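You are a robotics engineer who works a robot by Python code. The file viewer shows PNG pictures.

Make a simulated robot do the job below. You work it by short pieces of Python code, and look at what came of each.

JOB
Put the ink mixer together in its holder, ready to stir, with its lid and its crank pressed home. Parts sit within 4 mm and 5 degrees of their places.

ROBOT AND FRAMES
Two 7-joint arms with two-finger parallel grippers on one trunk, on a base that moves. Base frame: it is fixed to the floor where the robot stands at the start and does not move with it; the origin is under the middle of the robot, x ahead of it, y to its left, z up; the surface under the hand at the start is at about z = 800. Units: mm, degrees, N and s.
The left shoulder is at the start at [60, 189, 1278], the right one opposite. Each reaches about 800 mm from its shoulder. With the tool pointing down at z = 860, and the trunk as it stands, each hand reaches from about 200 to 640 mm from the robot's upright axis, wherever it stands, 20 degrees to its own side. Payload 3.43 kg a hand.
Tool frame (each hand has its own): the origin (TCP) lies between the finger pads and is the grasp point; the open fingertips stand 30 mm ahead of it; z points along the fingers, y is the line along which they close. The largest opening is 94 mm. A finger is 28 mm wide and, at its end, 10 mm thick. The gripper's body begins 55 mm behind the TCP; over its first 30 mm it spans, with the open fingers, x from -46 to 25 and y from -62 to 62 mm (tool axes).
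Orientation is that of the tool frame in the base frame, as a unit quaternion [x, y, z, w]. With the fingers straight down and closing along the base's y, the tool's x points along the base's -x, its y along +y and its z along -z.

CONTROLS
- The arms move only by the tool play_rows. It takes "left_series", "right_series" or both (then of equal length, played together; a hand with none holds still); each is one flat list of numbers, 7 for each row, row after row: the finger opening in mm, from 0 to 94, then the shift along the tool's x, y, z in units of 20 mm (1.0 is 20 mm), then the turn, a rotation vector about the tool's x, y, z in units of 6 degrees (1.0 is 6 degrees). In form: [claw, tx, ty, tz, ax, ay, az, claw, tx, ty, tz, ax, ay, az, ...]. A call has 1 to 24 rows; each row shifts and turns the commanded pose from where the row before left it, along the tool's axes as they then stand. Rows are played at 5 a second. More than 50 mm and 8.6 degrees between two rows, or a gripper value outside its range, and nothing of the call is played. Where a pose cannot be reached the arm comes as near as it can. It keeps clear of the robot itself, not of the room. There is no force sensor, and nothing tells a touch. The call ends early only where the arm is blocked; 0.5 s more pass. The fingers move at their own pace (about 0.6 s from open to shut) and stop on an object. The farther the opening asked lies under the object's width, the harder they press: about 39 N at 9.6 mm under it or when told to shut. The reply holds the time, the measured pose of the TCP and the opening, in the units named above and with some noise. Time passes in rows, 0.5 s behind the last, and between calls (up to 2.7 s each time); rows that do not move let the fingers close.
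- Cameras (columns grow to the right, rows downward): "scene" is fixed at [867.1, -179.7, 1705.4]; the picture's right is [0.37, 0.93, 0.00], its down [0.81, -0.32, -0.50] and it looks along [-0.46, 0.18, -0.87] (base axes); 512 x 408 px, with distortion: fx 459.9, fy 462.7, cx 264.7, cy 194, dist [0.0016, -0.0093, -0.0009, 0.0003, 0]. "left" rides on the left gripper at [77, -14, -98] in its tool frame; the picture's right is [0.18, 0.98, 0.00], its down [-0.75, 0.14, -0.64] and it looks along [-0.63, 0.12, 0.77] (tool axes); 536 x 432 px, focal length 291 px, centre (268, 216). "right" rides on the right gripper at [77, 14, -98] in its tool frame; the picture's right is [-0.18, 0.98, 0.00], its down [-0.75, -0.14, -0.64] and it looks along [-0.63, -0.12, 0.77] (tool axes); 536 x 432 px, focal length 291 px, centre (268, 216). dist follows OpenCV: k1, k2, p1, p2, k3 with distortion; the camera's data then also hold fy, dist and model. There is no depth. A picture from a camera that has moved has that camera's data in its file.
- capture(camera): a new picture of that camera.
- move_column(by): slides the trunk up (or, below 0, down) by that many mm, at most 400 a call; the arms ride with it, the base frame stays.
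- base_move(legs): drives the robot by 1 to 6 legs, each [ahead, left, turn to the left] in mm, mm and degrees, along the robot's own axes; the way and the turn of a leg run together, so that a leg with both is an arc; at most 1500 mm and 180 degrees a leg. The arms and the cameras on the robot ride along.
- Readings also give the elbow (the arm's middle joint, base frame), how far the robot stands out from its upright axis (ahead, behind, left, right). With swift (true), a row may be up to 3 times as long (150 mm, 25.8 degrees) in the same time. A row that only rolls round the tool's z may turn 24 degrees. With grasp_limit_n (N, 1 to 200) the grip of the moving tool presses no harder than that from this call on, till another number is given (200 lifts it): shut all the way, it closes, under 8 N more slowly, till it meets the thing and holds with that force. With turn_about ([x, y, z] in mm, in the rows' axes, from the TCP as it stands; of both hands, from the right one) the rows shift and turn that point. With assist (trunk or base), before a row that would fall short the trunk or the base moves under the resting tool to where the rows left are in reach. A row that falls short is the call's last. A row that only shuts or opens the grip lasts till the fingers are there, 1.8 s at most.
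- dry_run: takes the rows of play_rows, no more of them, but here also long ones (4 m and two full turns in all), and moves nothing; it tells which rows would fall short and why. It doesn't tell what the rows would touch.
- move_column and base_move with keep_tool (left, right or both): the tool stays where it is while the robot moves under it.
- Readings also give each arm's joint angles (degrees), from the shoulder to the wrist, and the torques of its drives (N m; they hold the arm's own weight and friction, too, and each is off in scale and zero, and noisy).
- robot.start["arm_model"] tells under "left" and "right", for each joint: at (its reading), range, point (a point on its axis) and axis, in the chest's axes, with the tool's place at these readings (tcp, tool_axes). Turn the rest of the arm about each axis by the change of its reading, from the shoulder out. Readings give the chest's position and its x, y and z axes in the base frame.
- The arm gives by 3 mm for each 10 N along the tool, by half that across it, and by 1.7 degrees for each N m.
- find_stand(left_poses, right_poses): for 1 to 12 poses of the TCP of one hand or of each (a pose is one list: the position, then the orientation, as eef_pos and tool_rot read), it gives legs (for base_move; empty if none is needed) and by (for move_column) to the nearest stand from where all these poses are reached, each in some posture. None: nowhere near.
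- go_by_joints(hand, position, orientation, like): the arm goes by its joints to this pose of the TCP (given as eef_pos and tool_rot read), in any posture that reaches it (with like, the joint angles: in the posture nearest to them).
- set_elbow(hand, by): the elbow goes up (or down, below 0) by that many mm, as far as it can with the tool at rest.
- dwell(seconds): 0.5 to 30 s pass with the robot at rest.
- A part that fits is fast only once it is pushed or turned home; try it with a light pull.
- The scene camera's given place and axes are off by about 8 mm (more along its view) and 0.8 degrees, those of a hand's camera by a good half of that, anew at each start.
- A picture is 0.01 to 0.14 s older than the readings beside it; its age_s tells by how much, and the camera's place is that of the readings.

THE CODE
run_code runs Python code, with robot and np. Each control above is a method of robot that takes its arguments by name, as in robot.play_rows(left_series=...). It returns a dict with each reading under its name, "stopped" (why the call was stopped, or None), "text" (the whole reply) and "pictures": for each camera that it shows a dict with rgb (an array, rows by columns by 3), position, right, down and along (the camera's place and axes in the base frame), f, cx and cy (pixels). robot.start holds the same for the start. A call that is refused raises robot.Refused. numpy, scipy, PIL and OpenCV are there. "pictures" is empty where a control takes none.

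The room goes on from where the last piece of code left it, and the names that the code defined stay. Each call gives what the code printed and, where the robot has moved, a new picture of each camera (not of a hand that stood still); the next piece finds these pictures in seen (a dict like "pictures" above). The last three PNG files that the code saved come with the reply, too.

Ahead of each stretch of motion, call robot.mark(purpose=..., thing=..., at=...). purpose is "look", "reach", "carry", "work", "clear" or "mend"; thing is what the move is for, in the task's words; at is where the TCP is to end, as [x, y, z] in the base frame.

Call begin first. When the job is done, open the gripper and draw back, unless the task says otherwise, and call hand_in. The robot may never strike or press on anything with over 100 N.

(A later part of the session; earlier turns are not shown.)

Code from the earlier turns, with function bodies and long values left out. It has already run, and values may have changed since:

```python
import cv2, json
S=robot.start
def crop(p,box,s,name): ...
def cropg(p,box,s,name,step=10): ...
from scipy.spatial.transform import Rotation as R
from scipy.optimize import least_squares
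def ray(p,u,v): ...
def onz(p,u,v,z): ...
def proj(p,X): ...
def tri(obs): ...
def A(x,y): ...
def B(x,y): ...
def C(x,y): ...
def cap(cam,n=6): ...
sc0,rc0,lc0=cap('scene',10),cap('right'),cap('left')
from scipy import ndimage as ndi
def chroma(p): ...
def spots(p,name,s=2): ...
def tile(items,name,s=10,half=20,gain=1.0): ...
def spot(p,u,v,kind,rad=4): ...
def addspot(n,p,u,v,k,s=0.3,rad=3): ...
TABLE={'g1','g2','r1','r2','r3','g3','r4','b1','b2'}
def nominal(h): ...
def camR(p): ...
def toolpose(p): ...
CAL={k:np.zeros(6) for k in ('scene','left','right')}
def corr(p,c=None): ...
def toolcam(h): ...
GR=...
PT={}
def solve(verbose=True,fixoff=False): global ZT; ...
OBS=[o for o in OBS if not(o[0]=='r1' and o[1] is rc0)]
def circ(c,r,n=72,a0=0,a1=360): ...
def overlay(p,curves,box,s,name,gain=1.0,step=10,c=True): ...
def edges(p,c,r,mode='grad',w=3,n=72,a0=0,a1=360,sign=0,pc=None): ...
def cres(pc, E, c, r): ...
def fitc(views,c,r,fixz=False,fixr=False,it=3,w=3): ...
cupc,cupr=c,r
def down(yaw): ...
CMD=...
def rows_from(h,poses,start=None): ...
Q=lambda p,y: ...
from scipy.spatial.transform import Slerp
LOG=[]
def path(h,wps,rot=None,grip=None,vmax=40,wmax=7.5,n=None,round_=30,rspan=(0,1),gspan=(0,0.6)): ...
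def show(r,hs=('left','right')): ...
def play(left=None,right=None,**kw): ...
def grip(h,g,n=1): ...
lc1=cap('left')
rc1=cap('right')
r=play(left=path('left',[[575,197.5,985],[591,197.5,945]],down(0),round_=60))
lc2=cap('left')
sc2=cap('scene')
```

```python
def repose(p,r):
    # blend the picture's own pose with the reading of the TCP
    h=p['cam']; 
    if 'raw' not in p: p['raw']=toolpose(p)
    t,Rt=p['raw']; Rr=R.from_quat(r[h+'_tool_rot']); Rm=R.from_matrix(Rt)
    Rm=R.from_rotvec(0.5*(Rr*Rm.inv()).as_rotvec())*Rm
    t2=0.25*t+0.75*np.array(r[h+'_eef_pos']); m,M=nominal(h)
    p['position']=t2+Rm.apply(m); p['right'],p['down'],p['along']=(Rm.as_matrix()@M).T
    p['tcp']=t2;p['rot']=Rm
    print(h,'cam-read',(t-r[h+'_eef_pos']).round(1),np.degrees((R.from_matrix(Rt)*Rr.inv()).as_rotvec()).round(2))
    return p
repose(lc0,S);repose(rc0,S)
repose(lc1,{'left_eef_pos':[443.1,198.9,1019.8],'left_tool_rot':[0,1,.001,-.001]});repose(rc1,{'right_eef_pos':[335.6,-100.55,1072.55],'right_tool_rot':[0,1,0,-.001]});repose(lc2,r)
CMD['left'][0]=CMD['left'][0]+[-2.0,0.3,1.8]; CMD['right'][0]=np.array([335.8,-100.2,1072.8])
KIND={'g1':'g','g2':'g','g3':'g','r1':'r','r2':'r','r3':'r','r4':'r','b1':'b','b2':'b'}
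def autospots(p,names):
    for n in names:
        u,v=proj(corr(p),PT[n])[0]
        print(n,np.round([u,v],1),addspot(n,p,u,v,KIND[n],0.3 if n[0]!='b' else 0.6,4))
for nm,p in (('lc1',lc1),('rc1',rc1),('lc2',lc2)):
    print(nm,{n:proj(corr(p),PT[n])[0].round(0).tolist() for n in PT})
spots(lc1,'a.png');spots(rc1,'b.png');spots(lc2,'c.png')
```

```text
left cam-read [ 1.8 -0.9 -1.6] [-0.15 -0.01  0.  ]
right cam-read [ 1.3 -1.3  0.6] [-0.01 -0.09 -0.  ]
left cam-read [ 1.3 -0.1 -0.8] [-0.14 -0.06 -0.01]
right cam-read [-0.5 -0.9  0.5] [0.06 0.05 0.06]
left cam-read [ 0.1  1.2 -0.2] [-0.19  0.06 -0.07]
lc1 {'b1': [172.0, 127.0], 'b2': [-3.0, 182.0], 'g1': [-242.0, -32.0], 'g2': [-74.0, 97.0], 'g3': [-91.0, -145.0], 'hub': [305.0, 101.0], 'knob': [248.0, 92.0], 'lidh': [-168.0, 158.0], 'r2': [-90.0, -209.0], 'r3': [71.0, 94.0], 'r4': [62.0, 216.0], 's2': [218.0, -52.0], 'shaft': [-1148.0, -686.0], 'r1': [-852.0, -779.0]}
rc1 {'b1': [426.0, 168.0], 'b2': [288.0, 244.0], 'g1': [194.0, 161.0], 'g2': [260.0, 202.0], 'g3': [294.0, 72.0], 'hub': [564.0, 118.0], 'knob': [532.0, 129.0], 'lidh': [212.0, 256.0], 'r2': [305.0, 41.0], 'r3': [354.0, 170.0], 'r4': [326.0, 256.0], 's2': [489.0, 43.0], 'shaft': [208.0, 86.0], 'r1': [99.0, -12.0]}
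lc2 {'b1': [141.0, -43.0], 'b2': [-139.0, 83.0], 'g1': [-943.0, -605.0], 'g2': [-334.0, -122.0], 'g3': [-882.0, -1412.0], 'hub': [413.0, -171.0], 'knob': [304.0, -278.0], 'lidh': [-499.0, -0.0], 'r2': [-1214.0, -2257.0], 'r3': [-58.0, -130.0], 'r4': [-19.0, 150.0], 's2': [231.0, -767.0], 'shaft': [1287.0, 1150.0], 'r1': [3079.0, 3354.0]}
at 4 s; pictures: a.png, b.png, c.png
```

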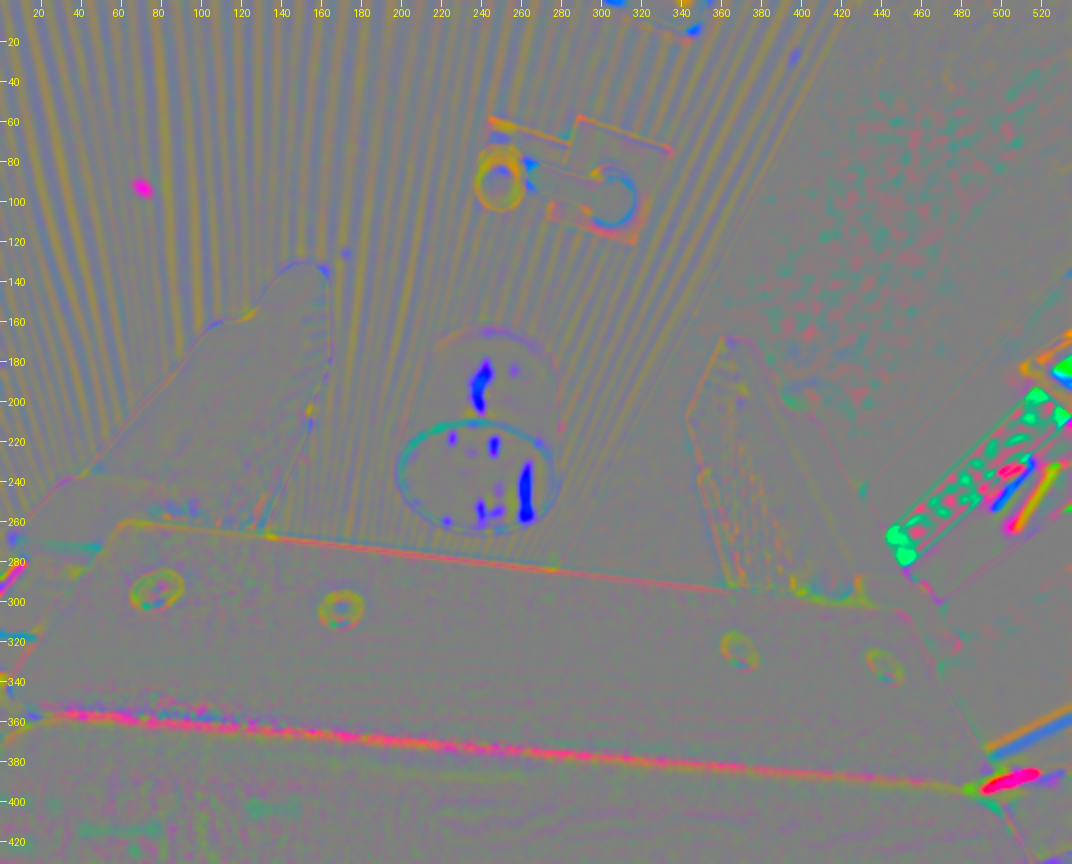

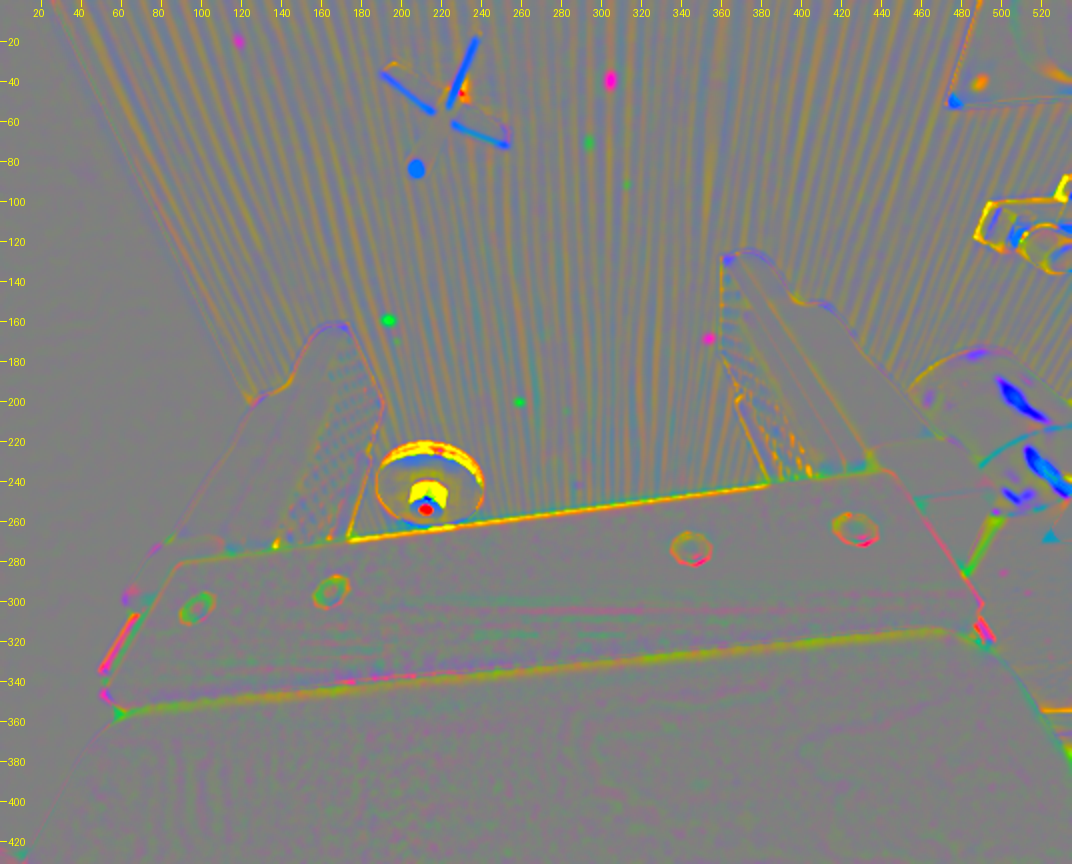

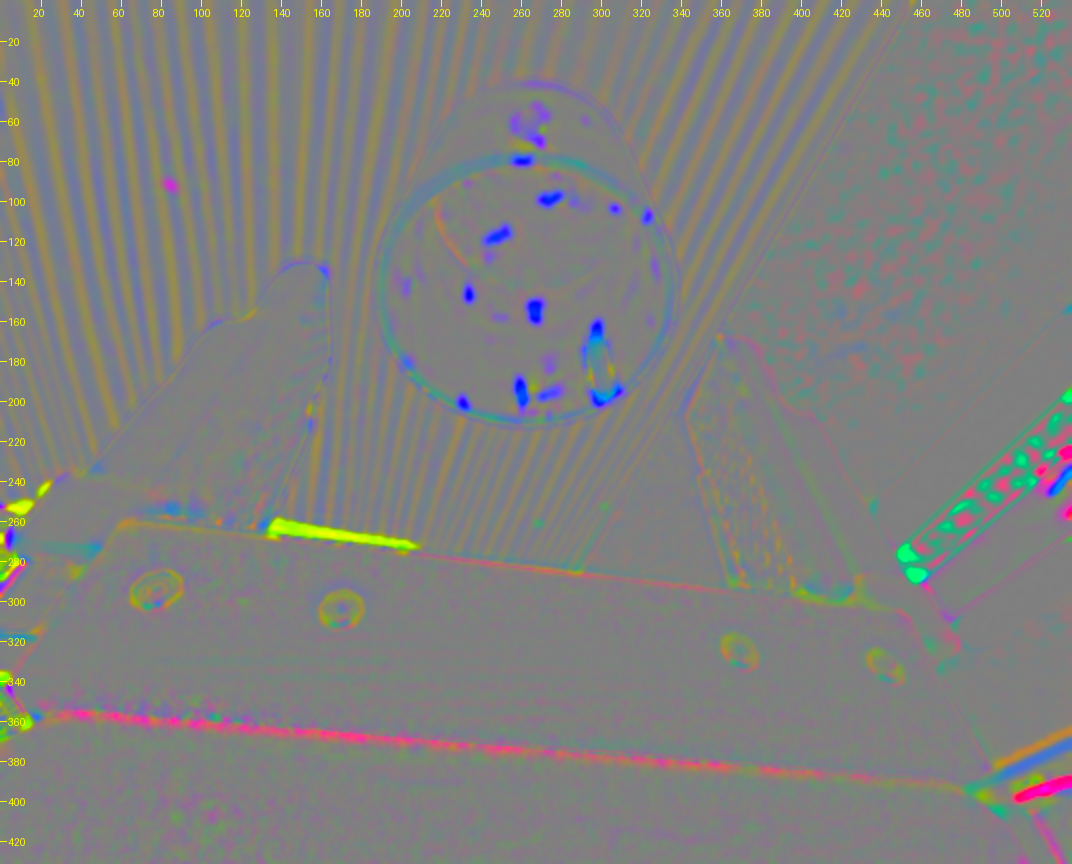

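```python
def blob(p,u,v,rad=5,sign=1,frac=0.5,ch=2):
    m=sign*ndi.gaussian_filter(np.asarray(p['rgb'],float)[...,ch],0.5)
    u0,v0=int(round(u)),int(round(v)); ys,xs=np.mgrid[v0-rad:v0+rad+1,u0-rad:u0+rad+1]
    w=m[ys,xs]; lo=np.median(np.r_[w[0],w[-1],w[:,0],w[:,-1]]); hi=w.max(); w=((w-lo)/(hi-lo)-frac+0.2).clip(0,0.4)
    lab,_=ndi.label(w>0); w=w*(lab==lab.flat[m[ys,xs].argmax()])
    return (xs*w).sum()/w.sum(),(ys*w).sum()/w.sum()
autospots(lc1,['b1','r3']); autospots(rc1,['g1','g2','g3','r2','r3','b2'])
for n,k,l in [('r5','r',[(sc0,319,281),(lc2,84.5,92)]),('g4','g',[(sc0,441,327),(lc2,268.5,261)]),('b3','b',[(lc0,373,17),(lc1,396,28)]),('r6','r',[(rc0,142,12),(rc1,119,20),(sc0,136,193)]),('g5','g',[(rc0,305.5,74.5),(rc1,313,91.5)])]:
    KIND[n]=k;TABLE.add(n); print(n,[addspot(n,p,u,v,k,0.5,2) for p,u,v in l])
OBS.append(('shaft',rc1,*blob(rc1,207.5,84,8),0.3)); OBS.append(('lidh',rc1,*blob(rc1,212,254.5,5,-1,ch=0),0.3)); print(OBS[-1][2:],OBS[-2][2:])
CIRC={'cup':[*cupc,cupr]}; COBS=[]
for p in (sc0,lc0,lc1,lc2):
    c,r_,Es=fitc([(p,dict(mode='ridge'))],cupc,cupr,fixr=True,w=5); COBS.append(('cup',p,Es[0][::2],1.2))
DP={}
def corr(p,c=None,d=None):
    if c is None: c=CAL[p['cam']]
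    if d is None: d=DP.get(id(p))
    Rc=camR(p); q=dict(p); pos=np.array(p['position'])+Rc@c[:3]
    Rn=Rc@R.from_rotvec(np.radians(c[3:])).as_matrix()
    if d is not None:
        D=R.from_rotvec(np.radians(d[3:])).as_matrix(); Rn=D@Rn; pos=p['tcp']+d[:3]+D@(pos-p['tcp'])
    q['position']=pos; q['right'],q['down'],q['along']=Rn.T
    return q
def onzv(p,E,z):
    E=np.asarray(E,float); fx=p['f']; fy=p.get('fy',fx)
    if 'dist' in p: xy=cv2.undistortPoints(E[:,None,:].copy(),np.array([[fx,0,p['cx']],[0,fy,p['cy']],[0,0,1.]]),np.array(p['dist'],float))[:,0]
    else: xy=(E-[p['cx'],p['cy']])/[fx,fy]
    d=xy[:,:1]*np.array(p['right'])+xy[:,1:]*np.array(p['down'])+np.array(p['along']); o=np.array(p['position'])
    return o+d*((z-o[2])/d[:,2:])
def cres(pc,E,c,r):
    P=onzv(pc,E,c[2]); d=P[:,:2]-c[:2]; t=np.arctan2(d[:,1],d[:,0])
    X=np.array(c)+np.stack([r*np.cos(t),r*np.sin(t),0*t],1); uv=proj(pc,X)
    tg=proj(pc,X+0.1*np.stack([-np.sin(t),np.cos(t),0*t],1))-uv; tg/=np.linalg.norm(tg,axis=1)[:,None]
    return (E-uv)[:,0]*tg[:,1]-(E-uv)[:,1]*tg[:,0]
MISC=np.array([796,23,-62,38.5,21,13,30.])
def solve(verbose=True):
    global ZT,MISC
    names=sorted({o[0] for o in OBS}); cn=sorted({o[0] for o in COBS})
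    for n in names:
        if n not in PT:
            ob=[(corr(o[1]),o[2],o[3]) for o in OBS if o[0]==n]
            PT[n]=tri(ob)[0] if (len(ob)>1 and n not in TABLE) else onz(*ob[0],ZT)
    pics={id(o[1]):o[1] for o in OBS+COBS}; hk=[k for k,p in pics.items() if p['cam']!='scene']
    x0=np.concatenate([CAL['scene'],CAL['left'],CAL['right'],MISC]+[PT[n] for n in names]+[CIRC[n] for n in cn]+[DP.get(k,np.zeros(6)) for k in hk])
    i1=25+3*len(names); i2=i1+4*len(cn)
    byp={k:[o for o in OBS if id(o[1])==k] for k in pics}
    def res(x,split=False):
        c=dict(scene=x[:6],left=x[6:12],right=x[12:18]); zt,sx,sz,y1,y2,tx,tz=x[18:25]
        P={n:x[25+3*i:28+3*i] for i,n in enumerate(names)}; Cc={n:x[i1+4*i:i1+4*i+4] for i,n in enumerate(cn)}; d={k:x[i2+6*i:i2+6*i+6] for i,k in enumerate(hk)}
        cp={k:corr(p,c[p['cam']],d.get(k)) for k,p in pics.items()}
        r1={k:(proj(cp[k],np.array([P[o[0]] for o in ob]))-[o[2:4] for o in ob])/np.array([[o[4]] for o in ob]) for k,ob in byp.items() if ob}
        r2=[]
        for h in ('left','right'):
            q=corr(toolcam(h),c[h],None); g=GR[h]
            r2+=list((proj(q,np.array([[sx,y,sz] for y in (-y1,-y2,y2,y1)]))-g['s'])/0.5)
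            r2+=list((proj(q,np.array([[tx,-47.1,tz],[tx,47.1,tz]]))-g['t'])/0.6)
            for sg,uv in zip((-1,1),g['u']):
                if uv: r2.append((proj(q,np.array([-tx,sg*47.1,tz]))[0]-uv)/1.2)
        r3=[c['scene'][:3]/[5,5,8],c['scene'][3:]/0.5,c['left'][:3]/2.8,c['left'][3:]/0.35,c['right'][:3]/2.8,c['right'][3:]/0.35,[(tx-14)/1.5,(tz-30)/1.0],[(P[n][2]-zt)/0.1 for n in names if n in TABLE]]
        r3+=[d[k]/[.5,.5,.5,.07,.07,.07] for k in hk]
        r4=[cres(cp[id(p)],E,Cc[n][:3],Cc[n][3])/s for n,p,E,s in COBS]
        if split: return r1,r2,r3,r4
        return np.concatenate([a.ravel() for a in r1.values()]+r2+[np.array(a,float) for a in r3]+r4)
    s=least_squares(res,x0,loss='soft_l1',f_scale=2.0,max_nfev=25)
    x=s.x; CAL.update(scene=x[:6],left=x[6:12],right=x[12:18]); MISC=x[18:25]; ZT=x[18]
    for i,n in enumerate(names): PT[n]=x[25+3*i:28+3*i]
    for i,n in enumerate(cn): CIRC[n]=x[i1+4*i:i1+4*i+4]
    for i,k in enumerate(hk): DP[k]=x[i2+6*i:i2+6*i+6]
    sd=np.sqrt(np.diag(np.linalg.pinv(s.jac.T@s.jac)))
    print('cost',s.cost,len(s.fun),CAL,'misc',MISC); r1,r2,r3,r4=res(x,True)
    for i,n in enumerate(cn): print(n,CIRC[n],sd[i1+4*i:i1+4*i+4],[(o[1]['cam'][0],round(float(np.median(np.abs(r))*o[3]),2)) for o,r in zip(COBS,r4) if o[0]==n])
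    for k,rr in r1.items():
        for o,e in zip(byp[k],rr):
            if np.abs(e).max()>2.5: print('outlier',o[0],o[1]['cam'],e*o[4])
    if verbose:
        print('sd',sd[:25])
        for i,n in enumerate(names):
            if n not in TABLE: print(n,PT[n],sd[25+3*i:28+3*i])
        for k in hk: print(pics[k]['cam'],pics[k]['tcp'],DP[k])
solve()
overlay(lc2,[circ(CIRC['cup'][:3],CIRC['cup'][3]),COBS[-1][2],circ([*CIRC['cup'][:2],ZT],42.5),circ([*CIRC['cup'][:2],ZT+4],40)],(170,25,360,225),5,'a.png')
```

```text
b1 [172.3 126.9] [173.  126.5]
r3 [70.5 94.3] [71.1 93.7]
g1 [194.  161.3] [193.8 159.7]
g2 [259.5 202.2] [259.5 200.7]
g3 [294.2  72.4] [293.9  70.8]
r2 [305.1  41.5] [304.9  39.8]
r3 [354.5 170.3] [354.2 168.9]
b2 [287.7 244. ] [286.5 243.3]
r5 [array([319. , 281.6]), array([84.7, 92.1])]
g4 [array([441.7, 327.2]), array([268.8, 261.4])]
b3 [array([373.5,  17.2]), array([396.9,  28.2])]
r6 [array([142.2,  12.2]), array([119. ,  20.4]), array([135.9, 194. ])]
g5 [array([306.2,  74.8]), array([313.2,  92. ])]
(np.float64(212.50785467991713), np.float64(254.48711063215933), 0.3) (np.float64(207.7259478473056), np.float64(84.13253337311035), 0.3)
circle [593.25 194.48 897.44] 41.4 n [68] med 0.15
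circle [590.85 198.3  890.64] 41.4 n [71] med 0.13
circle [591.13 198.11 891.06] 41.4 n [69] med 0.15
circle [591.27 198.   891.21] 41.4 n [68] med 0.27
cost 22.304318225609876 335 {'scene': array([  4.52,  -4.13, -12.38,   0.35,   0.25,  -0.13]), 'left': array([ 2.95, -2.06,  2.03, -0.26,  0.12, -0.17]), 'right': array([-1.05,  3.37, -4.37,  0.24,  0.32,  0.15])} misc [795.74  23.63 -62.26  38.5   21.12  13.14  30.45]
cup [591.69 198.18 890.45  41.61] [0.84 0.5  1.43 0.23] [('s', 0.2), ('l', 0.16), ('l', 0.17), ('l', 0.31)]
sd [3.3  3.8  2.23 0.22 0.19 0.11 0.29 0.72 0.85 0.14 0.12 0.08 0.34 0.72 0.87 0.13 0.12 0.08 1.64 0.92 1.14 0.62 0.35 0.29 0.95]
hub [452.53 240.99 831.82] [0.82 0.83 2.18]
knob [445.89 186.59 857.47] [0.8  0.71 2.04]
lidh [ 607.35 -247.47  831.16] [1.19 1.13 1.76]
s2 [359.82 147.   803.99] [0.83 0.89 2.21]
shaft [ 315.04 -144.15  934.6 ] [0.61 0.61 1.6 ]
right [ 336.23  -99.41 1153.04] [-0.02 -0.3  -0.44 -0.02  0.04  0.  ]
left [ 443.74  198.97 1098.09] [ 0.07 -0.08  0.2  -0.02 -0.02 -0.01]
left [ 443.42  198.87 1019.61] [-0.08 -0.04 -0.08 -0.01  0.01  0.  ]
right [ 335.47 -100.78 1072.68] [-0.01  0.3   0.25  0.02 -0.03 -0.  ]
left [588.82 197.3  946.56] [ 0.04  0.08 -0.01  0.01  0.    0.  ]
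at 4 s; pictures: a.png
```

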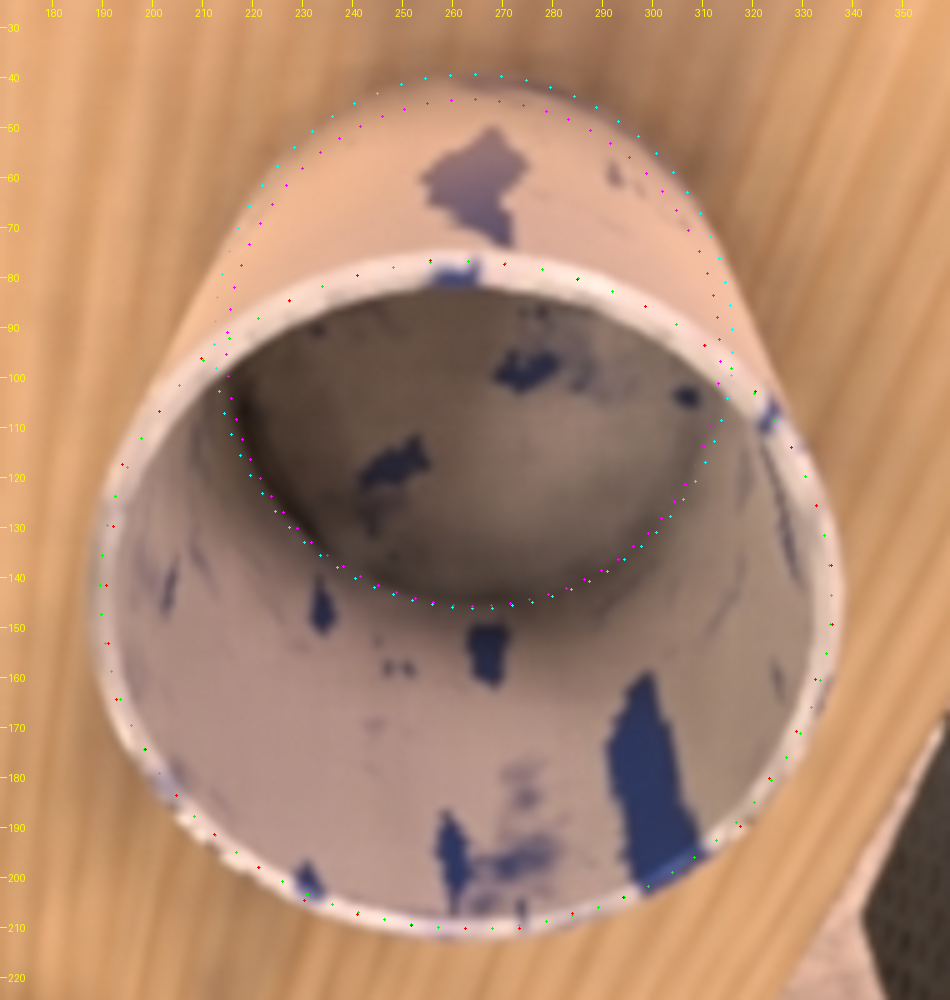

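```python
ci,ri,Es=fitc([(lc2,dict(sign=1))],CIRC['cup'][:3],40,w=3,fixz=True)
co,ro,Es2=fitc([(lc2,dict(sign=-1))],CIRC['cup'][:3],42.8,w=2,fixz=True)
robot.mark(purpose='reach',thing='mixer cup',at=[591.7,198.2,872])
pp=path('left',[[591.6,198.5,925],[591.6,198.5,872]],vmax=22,round_=15)
pp+=[(pp[-1][0],pp[-1][1],94)]+[(pp[-1][0],pp[-1][1],60)]
r=play(left=pp,grasp_limit_n=30)
lc3=repose(cap('left'),r)
```

```text
circle [592.22 198.06 890.45] 39.91 n [69] med 0.11
circle [592.04 198.06 890.45] 42.99 n [65] med 0.25
t 6.6 stopped None chest [2.4, 1.1, 1197.6]
left: cmd [591.6 198.5 872. ] read [590.  198.7 874.3] drot [-0.  0.  0.] w 87.1
   q [1.1, 70.1, 9.8, 54.8, 0.1, 45.2, -1.2] tau [-0.64, -16.88, -10.14, -3.8, -0.01, -0.01, 0.01]
left cam-read [-0.1  0.4 -2.2] [-0.14  0.09 -0.01]
at 7 s; pictures: scene, left
```

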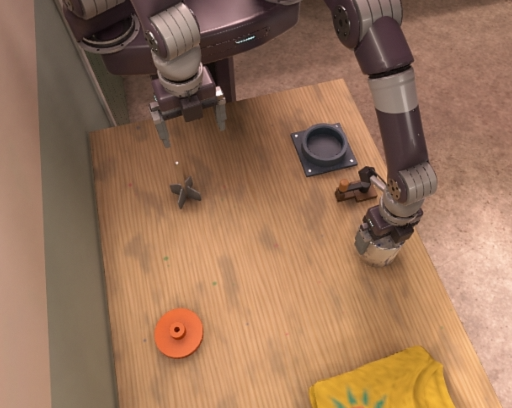

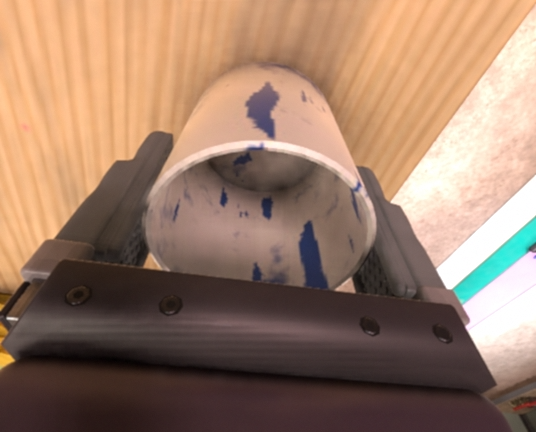

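```python
ci,ri,Es=fitc([(lc3,dict(sign=1,a0=60,a1=300))],[592,198.3,890.45],39.9,w=4,fixr=True)
print('in tool',lc3['rot'].inv().apply(ci-lc3['tcp']))
sc3=cap('scene')
sv=[blob(sc2,*uv,3) for uv in (A(114,181),A(208,426),A(501,354),A(394,113))]
sp=np.array([onz(corr(sc2),*uv,PT['s2'][2]) for uv in sv]); print(sp,sp.mean(0))
hm=sp.mean(0)
hc,hr,Es=fitc([(sc2,dict(sign=-1,a0=-110,a1=60)),(rc0,dict(sign=-1,a0=-90,a1=30))],[hm[0],hm[1],829],55.5,w=2,fixr=True)
overlay(sc2,[circ([hm[0],hm[1],829],55.5),Es[0],circ([hm[0],hm[1],826],44.5),circ([hm[0],hm[1],802],44.5)],(280,110,370,185),10,'b.png',1.6)
overlay(rc0,[circ([hm[0],hm[1],829],55.5),Es[1],circ([hm[0],hm[1],826],44.5),circ([hm[0],hm[1],802],44.5)],(440,0,536,60),10,'c.png',1.6)
```

```text
circle [591.64 199.06 891.93] 39.9 n [46] med 0.11
in tool [ -1.65   0.25 -18.18]
[[254.05 158.99 803.99]
 [359.77 147.22 803.99]
 [370.95 252.6  803.99]
 [263.77 265.63 803.99]] [312.14 206.11 803.99]
circle [312.44 205.85 832.15] 55.5 n [72, 53] med 0.13
at 7 s; pictures: b.png, c.png
```

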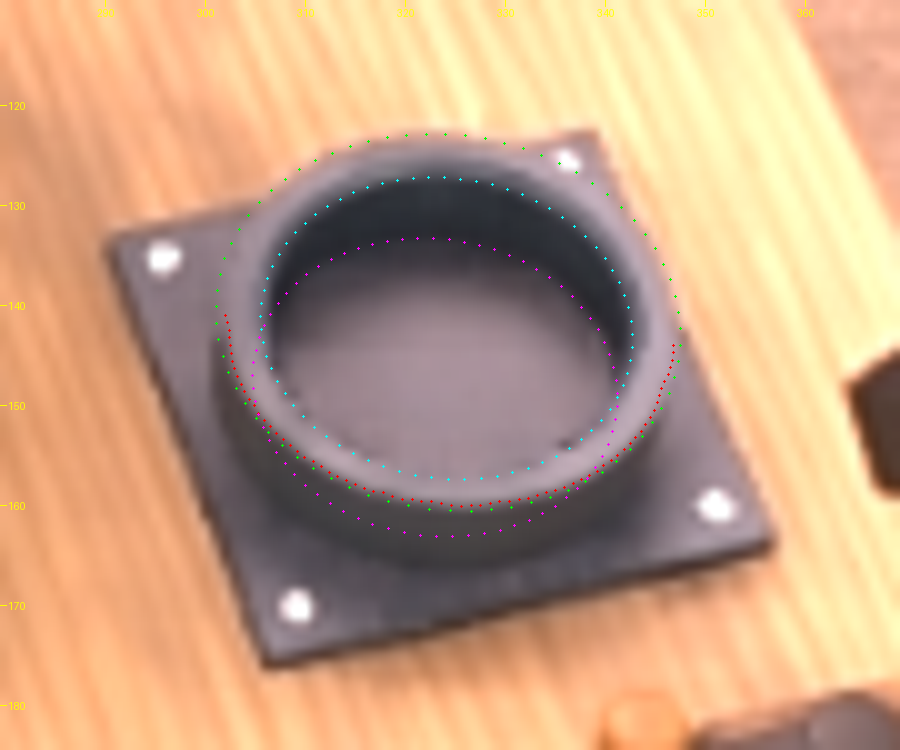

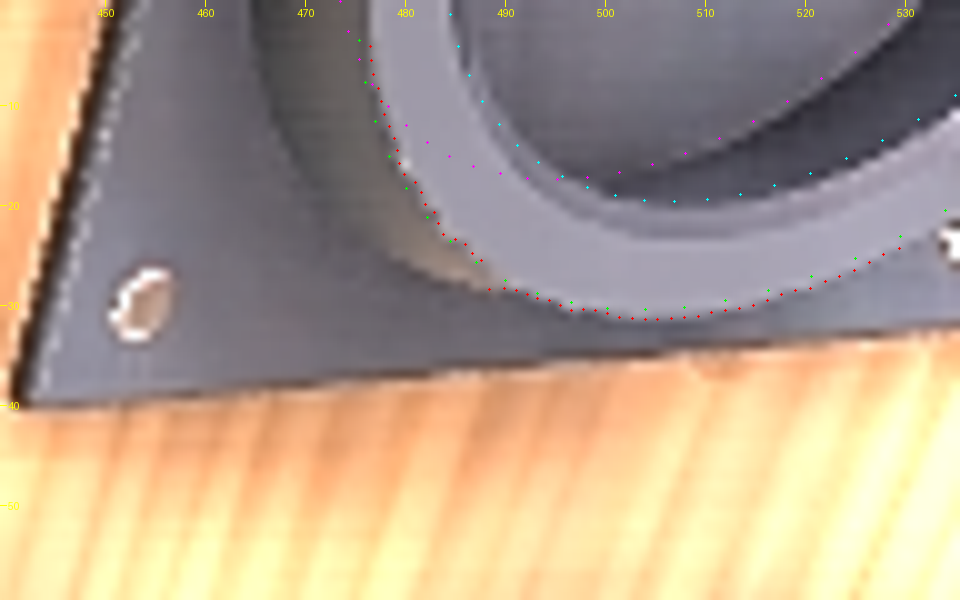

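```python
robot.mark(purpose='carry',thing='mixer cup',at=[310.7,205.8,880])
r=play(left=path('left',[[591.6,198.5,962],[311,205.8,962],[311,205.8,924]],vmax=38,round_=45))
lc4=repose(cap('left'),r); sc4=cap('scene')
overlay(lc4,[circ([312.3,206,831],55.5),circ([312.3,206,831],47),sp],(130,0,410,200),4,'a.png',1.3)
```

```text
t 9.7 stopped None chest [1.4, -0.9, 1197.0]
left: cmd [311.  205.8 924. ] read [310.9 206.3 924.8] drot [-0.  0.  0.] w 87.0
   q [4.0, 18.8, 40.5, 118.6, 2.8, 2.0, -6.8] tau [0.38, -9.68, -6.92, -1.2, 0.05, 0.05, -0.05]
left cam-read [0.6 1.3 0.1] [-0.09 -0.06 -0.09]
at 10 s; pictures: scene, left, a.png
```

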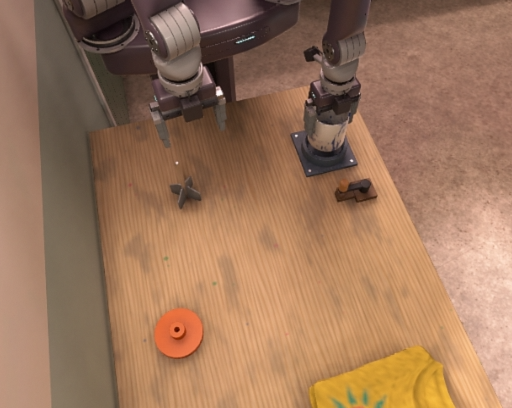

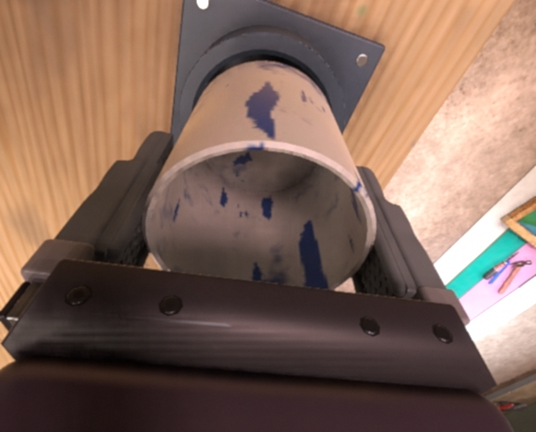

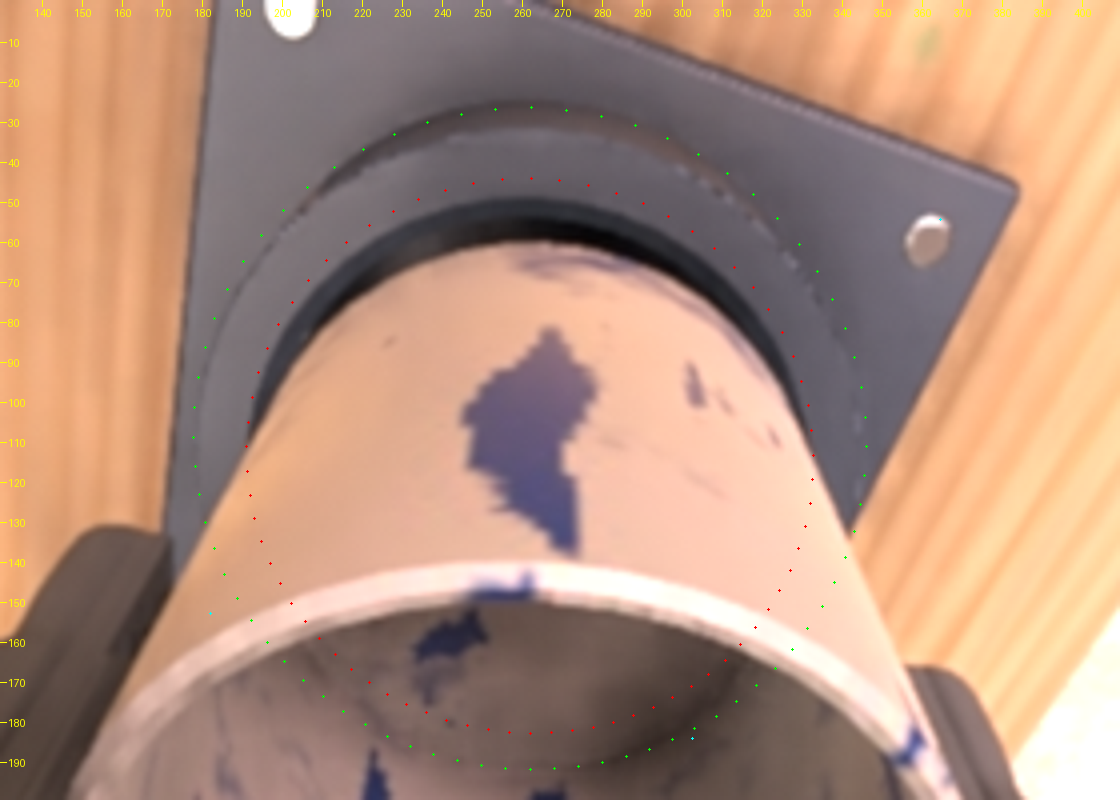

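```python
OBS+=[('s1',sc2,*sv[0],0.3),('s4',sc2,*sv[3],0.4),('s3',sc2,*sv[2],0.3),('s4',lc4,361.2,59.9,0.6),('s1',lc4,202.0,1.8,1.0),('s2',rc1,*blob(rc1,489.5,41,6),0.6)]
print(OBS[-1][2:])
c1,r1_,E1=fitc([(lc4,dict(sign=1,a0=125,a1=235))],[315,206,831],46.5,w=4,fixz=True)
c2,r2_,E2=fitc([(lc4,dict(sign=-1,a0=145,a1=215))],[315,206,831],55,w=3,fixz=True,fixr=True)
c3,r3_,E3=fitc([(lc4,dict(sign=1,a0=150,a1=210))],[315,206,802],55,w=3,fixz=True,fixr=True)
overlay(lc4,[E1[0],E2[0],E3[0]],(160,0,370,140),5,'a.png',1.6)
cropg(dict(rgb=lc4['rgb']*1.3),(170,0,400,140),5,'b.png') if False else None
CIRC['ring']=[314,206,831,55]
COBS+=[('ring',sc2,Es[0][::3],1.0),('ring',rc0,Es[1][::3],1.0),('ring',lc4,E2[0][::3],1.0)]
solve()
```

```text
(np.float64(487.22470287614436), np.float64(40.603912961147735), 0.6)
circle [314.71 206.1  831.  ] 47.02 n [72] med 0.09
circle [314.08 206.66 831.  ] 55.0 n [66] med 0.25
circle [314.21 206.49 802.  ] 55.0 n [58] med 0.12
cost 28.93045450541402 417 {'scene': array([  4.96,  -5.65, -12.6 ,   0.25,   0.23,  -0.08]), 'left': array([ 2.88, -2.02,  2.08, -0.24,  0.14, -0.16]), 'right': array([-0.98,  3.46, -4.35,  0.29,  0.3 ,  0.16])} misc [795.15  23.42 -62.13  38.62  21.18  13.14  30.48]
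cup [591.92 198.34 890.03  41.68] [0.83 0.49 1.41 0.23] [('s', 0.18), ('l', 0.18), ('l', 0.2), ('l', 0.32)]
ring [313.64 206.41 830.4   54.5 ] [0.6  0.58 1.83 0.35] [('s', 0.13), ('r', 0.17), ('l', 0.16)]
sd [3.12 3.72 2.19 0.21 0.17 0.11 0.29 0.72 0.85 0.13 0.11 0.08 0.33 0.72 0.87 0.13 0.11 0.08 1.6  0.91 1.14 0.61 0.34 0.29 0.95]
hub [452.65 241.36 831.04] [0.81 0.81 2.14]
knob [445.97 186.83 856.86] [0.79 0.69 2.01]
lidh [ 607.28 -247.6   830.71] [1.19 1.11 1.74]
s1 [255.47 158.7  804.81] [0.78 0.68 2.04]
s2 [359.76 147.23 802.17] [0.76 0.82 2.03]
s3 [ 2487.11 -1564.12  4687.84] [14.88 13.38 10.03]
s4 [266.77 263.56 807.07] [0.74 0.97 2.42]
shaft [ 314.91 -144.11  934.42] [0.61 0.59 1.6 ]
right [ 336.23  -99.41 1153.04] [-0.02 -0.26 -0.51 -0.03  0.04  0.01]
left [ 443.74  198.97 1098.09] [ 0.08 -0.02  0.21 -0.01 -0.02 -0.02]
left [ 443.42  198.87 1019.61] [-0.09  0.03 -0.14  0.    0.01  0.  ]
right [ 335.47 -100.78 1072.68] [-0.06  0.31  0.41  0.04 -0.02 -0.01]
left [588.82 197.3  946.56] [ 0.09  0.18 -0.06  0.01  0.    0.  ]
left [311.04 206.61 924.81] [ 0.   -0.29  0.02 -0.01  0.   -0.  ]
at 10 s; pictures: a.png
```

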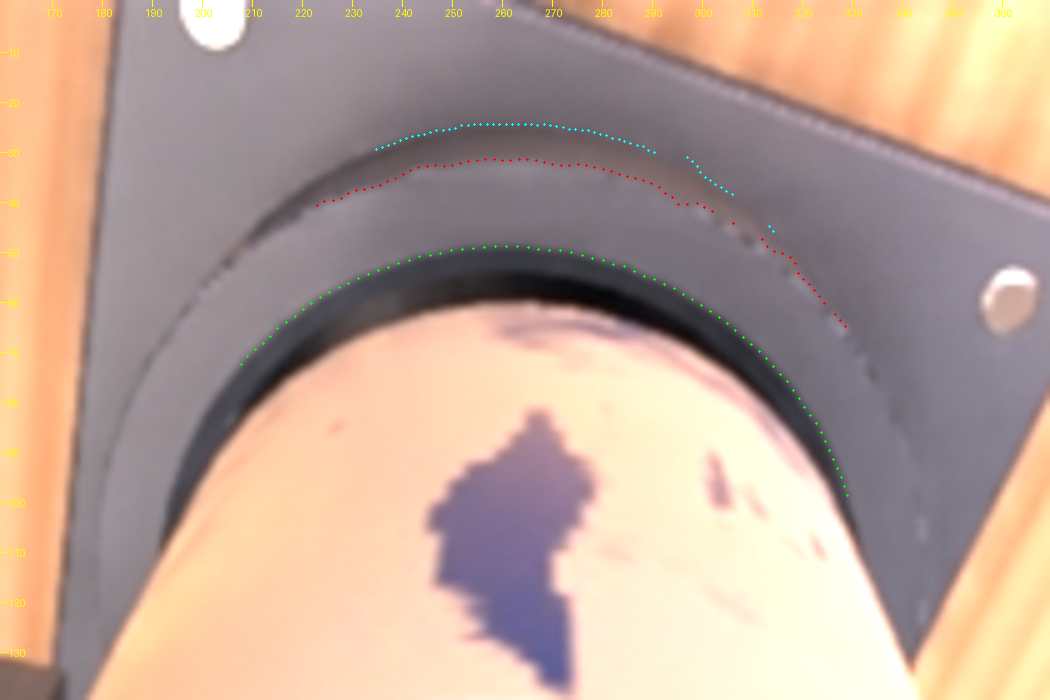

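```python
OBS=[o for o in OBS if o[0]!='s3']; PT.pop('s3')
ci,ri,Es=fitc([(lc4,dict(sign=1,a0=60,a1=300))],[312.7,206.8,943],40.0,w=4,fixr=True)
cb,rb,Eb=fitc([(lc4,dict(sign=-1,a0=130,a1=230))],[312.7,206.8,ci[2]-95],43,w=4,fixz=True)
cb,rb,Eb=fitc([(lc4,dict(sign=-1,a0=130,a1=230))],[312.7,206.8,ci[2]-95],43,w=4,fixr=True,fixz=True)
c1,r1_,E1=fitc([(lc4,dict(sign=1,a0=110,a1=250))],[314.5,206,830.4],47,w=3,fixz=True)
print(lc4['tcp'],DP[id(lc4)])
```

```text
circle [312.96 206.55 942.64] 40.0 n [55] med 0.09
circle [313.02 206.63 847.64] 43.31 n [72] med 0.12
circle [312.68 206.64 847.64] 43.0 n [72] med 0.11
circle [315.07 205.88 830.4 ] 47.26 n [70] med 0.11
[311.04 206.61 924.81] [ 0.   -0.29  0.02 -0.01  0.   -0.  ]
at 10 s; pictures: none, as the robot has not moved
```

```python
robot.mark(purpose='carry',thing='mixer cup',at=[312.4,205.5,877])
r=play(left=path('left',[[312.4,205.5,915],[312.4,205.5,876]],vmax=9,round_=4))
lc5=repose(cap('left'),r)
ci,ri,Es=fitc([(lc5,dict(sign=1,a0=60,a1=300))],[314.2,206.3,896],40.0,w=4,fixr=True)
print('in tool',lc5['rot'].inv().apply(ci-lc5['tcp']))
```

```text
t 11.4 stopped None chest [0.4, 0.4, 1198.9]
left: cmd [312.4 205.5 876. ] read [313.2 205.  882.3] drot [0.11 0.   0.  ] w 87.0
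   q [3.5, 28.1, 42.3, 113.3, 0.2, -3.8, -3.8] tau [-1.12, -4.85, -3.31, 0.35, 0.05, 0.19, -0.02]
left cam-read [-0.5 -0.4 -1.1] [-0.16  0.15 -0.18]
circle [315.07 205.12 899.78] 40.0 n [57] med 0.14
in tool [ -1.96   0.23 -17.76]
at 11 s; pictures: scene, left
```

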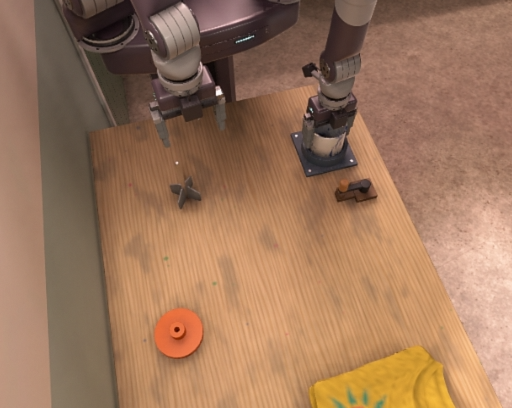

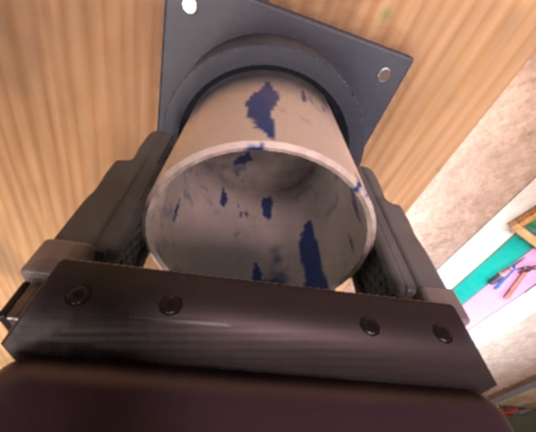

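```python
park=[450,365,965]
L=[([312.6,205.3,960],down(0),94)]+[(park,down(-83),60)]*6
Rr=[(CMD['right'][0],down(0),94)]*2+[([316,-145,925],down(0),94),([316,-145,1060],down(0),94),([312,100,1060],down(0),94),([314,206,1060],down(0),94),([314,206,925],down(0),94)]
d=robot.dry_run(left_series=rows_from('left',L),right_series=rows_from('right',Rr))['text']; print(d)
if d.startswith('every'):
    robot.mark(purpose='clear',thing='mixer cup',at=park)
    a=np.array([313.0,205.2,881.]); r0=CMD['left'][1]
    pp=[(a,r0,60),(a,r0,94)]
    CM=CMD['left']; CMD['left']=[a,r0,94]
    pp+=path('left',[[313.0,205.2,975],park],down(-83),grip=60,vmax=38,wmax=8.3,round_=30,rspan=(0.25,1),gspan=(0.45,0.9))
    CMD['left']=CM; print(len(pp))
    r=play(left=pp)
    lc6=repose(cap('left'),r); sc6=cap('scene',10)
```

```text
every row is in reach
18
t 15.7 stopped None chest [2.7, 1.0, 1197.6]
left: cmd [450. 365. 965.] read [450.5 364.  965.2] drot [-0.01  0.16 -0.03] w 59.8
   q [24.2, 37.5, 20.2, 89.0, -0.1, 33.5, -107.2] tau [-0.19, -14.45, -9.13, -3.8, -0.08, -0.11, -0.04]
left cam-read [ 1.   0.8 -0.2] [ 0.02  0.1  -0.12]
at 16 s; pictures: scene, left
```

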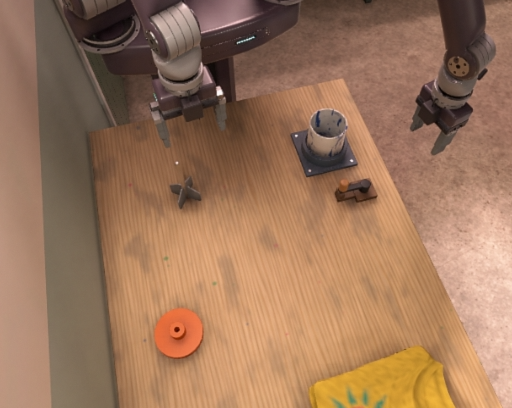

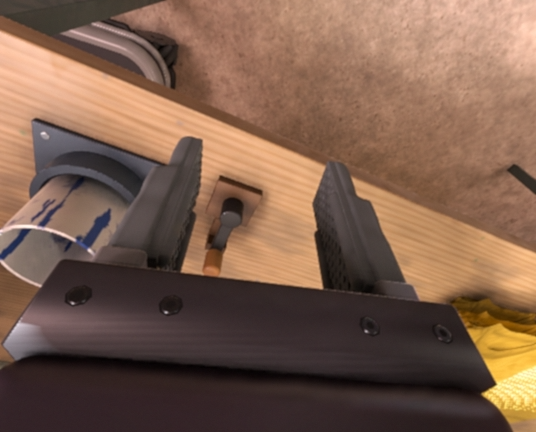

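```python
robot.mark(purpose='reach',thing='mixer paddle',at=[315,-144,922])
r=play(right=path('right',[[317,-141,1010],[315,-144.1,978]],down(0),grip=36,vmax=30,round_=30))
rc2=repose(cap('right'),r)
overlay(rc2,[circ(PT['shaft'],4),circ([*PT['shaft'][:2],ZT],35)],(190,20,350,190),6,'a.png',1.2)
overlay(sc6,[circ([314.3,206,899],41.5)],(280,100,370,185),10,'b.png',1.2)
```

```text
t 17.9 stopped None chest [1.4, 1.3, 1199.8]
right: cmd [ 315.  -144.1  978. ] read [ 312.6 -143.2  978.3] drot [-0.34 -0.11  0.  ] w 36.3
   q [-10.2, 13.7, 30.6, 125.6, -1.5, 9.9, 11.7] tau [-0.56, -8.87, -6.38, -1.97, -0.07, 0.09, 0.01]
right cam-read [ 0.4 -0.6  0.8] [0.08 0.12 0.1 ]
at 18 s; pictures: scene, right, a.png, b.png
```

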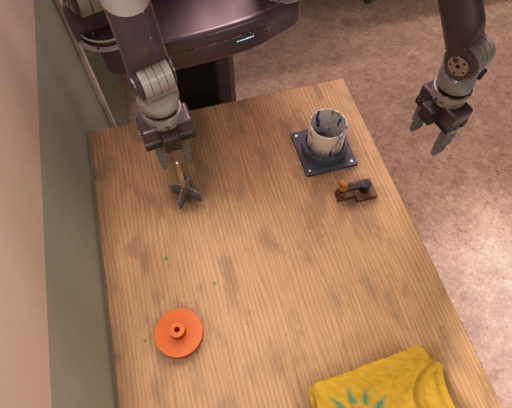

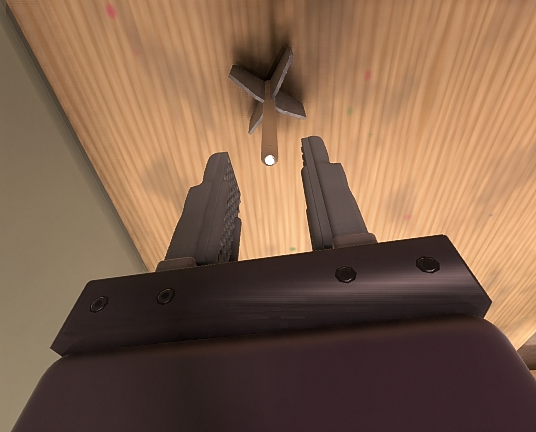

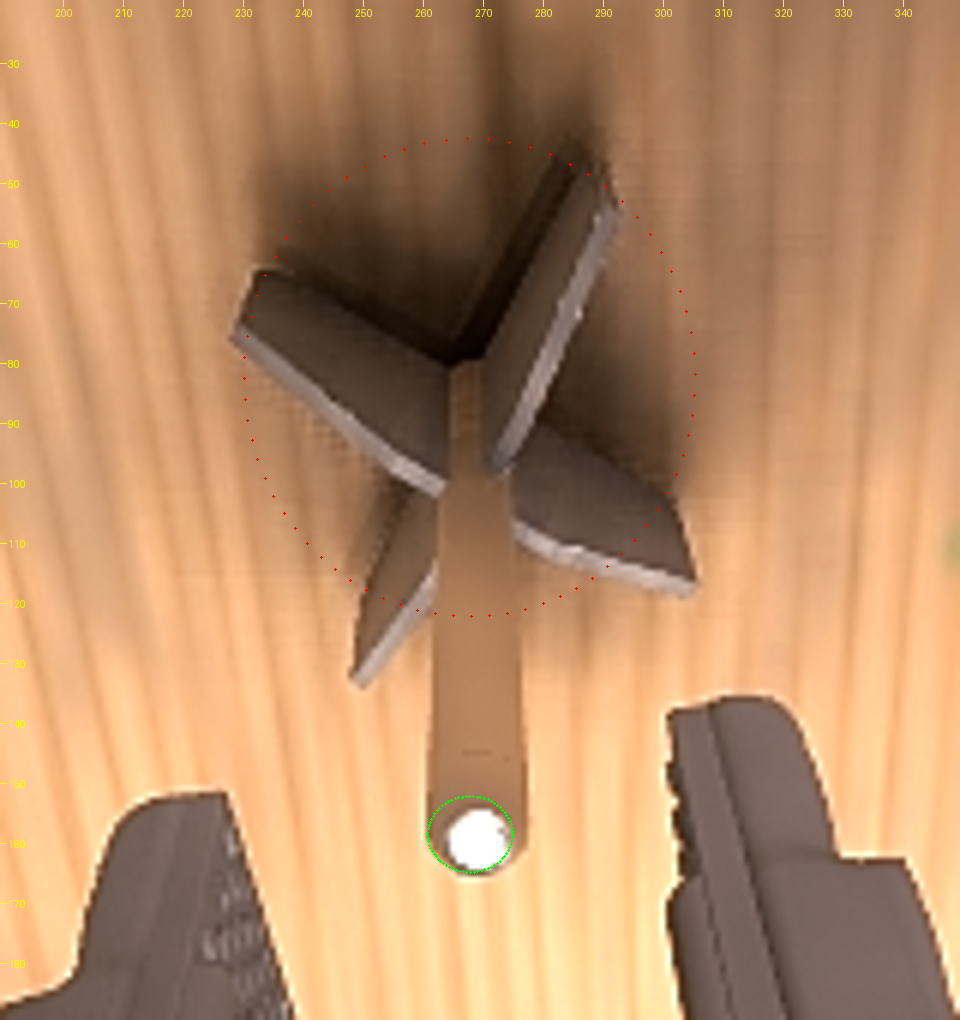

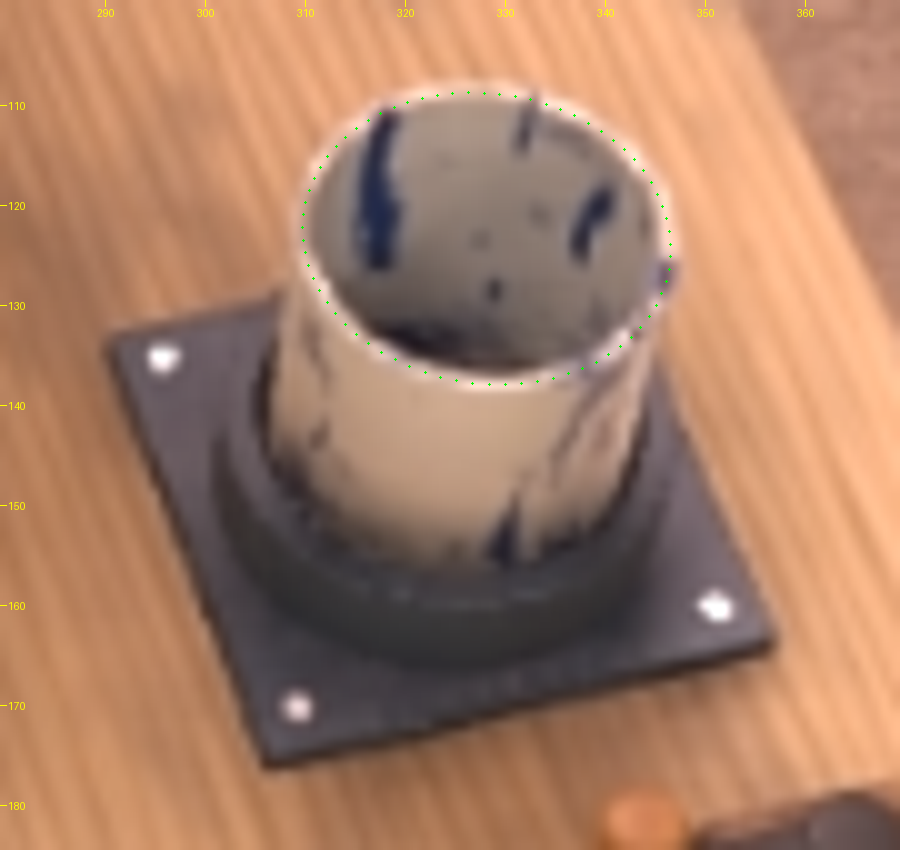

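```python
autospots(rc2,['r1','r6','r2','g3','g5','r3','g2'])
OBS.append(('shaft',rc2,*blob(rc2,269,159.5,8),0.3)); print(OBS[-1][2:])
CIRC['cup2']=[314.3,206,899,41.6]
for p in (sc6,lc6):
    c,r_,Es=fitc([(p,dict(mode='ridge',**({} if p is sc6 else dict(a0=20,a1=250))))],[314.3,206,899],41.6,fixr=True,fixz=True,w=3); COBS.append(('cup2',p,Es[0][::2],1.2))
E6=Es[0]
hv=(232.3,206)
overlay(lc6,[E6,PT['hub'],PT['knob'],PT['s4']],(0,110,280,300),4,'a.png',1.4)
solve()
print(rc2['rot'].inv().apply(PT['shaft']-rc2['tcp']-DP[id(rc2)][:3]))
```

```text
r1 [111.6  10.6] [110.5  10.6]
r6 [136.8  51.8] [136.5  51.9]
r2 [366.3  75. ] [367.4  75.1]
g3 [348.5 110.3] [349.4 110.5]
g5 [369. 134.] [370.  134.4]
r3 [406.2 216.1] [407.3 216.6]
g2 [292.  248.2] [292.4 248.7]
(np.float64(269.2634897443981), np.float64(159.73232828944057), 0.3)
circle [313.57 205.98 899.  ] 41.6 n [70] med 0.24
circle [313.11 204.67 899.  ] 41.6 n [46] med 0.15
cost 35.13692327130609 501 {'scene': array([  6.58,  -7.44, -11.52,   0.2 ,   0.14,  -0.05]), 'left': array([ 3.07, -2.16,  1.96, -0.29,  0.06, -0.17]), 'right': array([-1.11,  3.3 , -4.41,  0.25,  0.33,  0.19])} misc [796.62  23.85 -62.35  38.41  21.07  13.18  30.5 ]
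cup [591.35 198.08 891.02  41.51] [0.73 0.47 1.32 0.21] [('s', 0.2), ('l', 0.19), ('l', 0.16), ('l', 0.3)]
cup2 [313.55 205.54 899.85  41.51] [0.95 0.7  1.31 0.34] [('s', 0.29), ('l', 0.33)]
ring [313.52 206.15 831.63  54.53] [0.54 0.58 1.67 0.34] [('s', 0.15), ('r', 0.18), ('l', 0.2)]
sd [2.78 3.57 1.95 0.2  0.15 0.09 0.27 0.71 0.85 0.12 0.1  0.08 0.3  0.71 0.87 0.11 0.1  0.07 1.39 0.87 1.13 0.6  0.33 0.29 0.96]
hub [452.41 240.9  832.43] [0.73 0.79 1.94]
knob [445.75 186.6  858.03] [0.72 0.68 1.86]
lidh [ 606.55 -246.93  831.98] [1.08 0.9  1.6 ]
s1 [255.35 158.6  805.6 ] [0.75 0.67 1.91]
s2 [359.68 146.97 803.56] [0.67 0.79 1.84]
s4 [266.68 263.11 807.91] [0.69 0.94 2.26]
shaft [ 314.71 -143.54  935.86] [0.54 0.42 1.32]
right [ 336.23  -99.41 1153.04] [-0.07 -0.12 -0.39 -0.03  0.04  0.01]
left [ 443.74  198.97 1098.09] [ 0.04  0.01  0.16 -0.01 -0.01 -0.01]
left [ 443.42  198.87 1019.61] [-0.06  0.02 -0.05 -0.01  0.01  0.  ]
right [ 335.47 -100.78 1072.68] [-0.05  0.51  0.71  0.04 -0.02 -0.01]
left [588.82 197.3  946.56] [-0.04  0.06  0.06  0.01  0.    0.  ]
left [311.04 206.61 924.81] [-0.   -0.37  0.03 -0.01  0.   -0.  ]
right [ 312.69 -143.36  978.49] [ 0.13 -0.22 -0.58  0.01 -0.01 -0.01]
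left [450.76 364.21 965.15] [ 0.07  0.07  0.02 -0.01  0.01  0.  ]
[-1.85  0.26 42.06]
at 18 s; pictures: a.png
```

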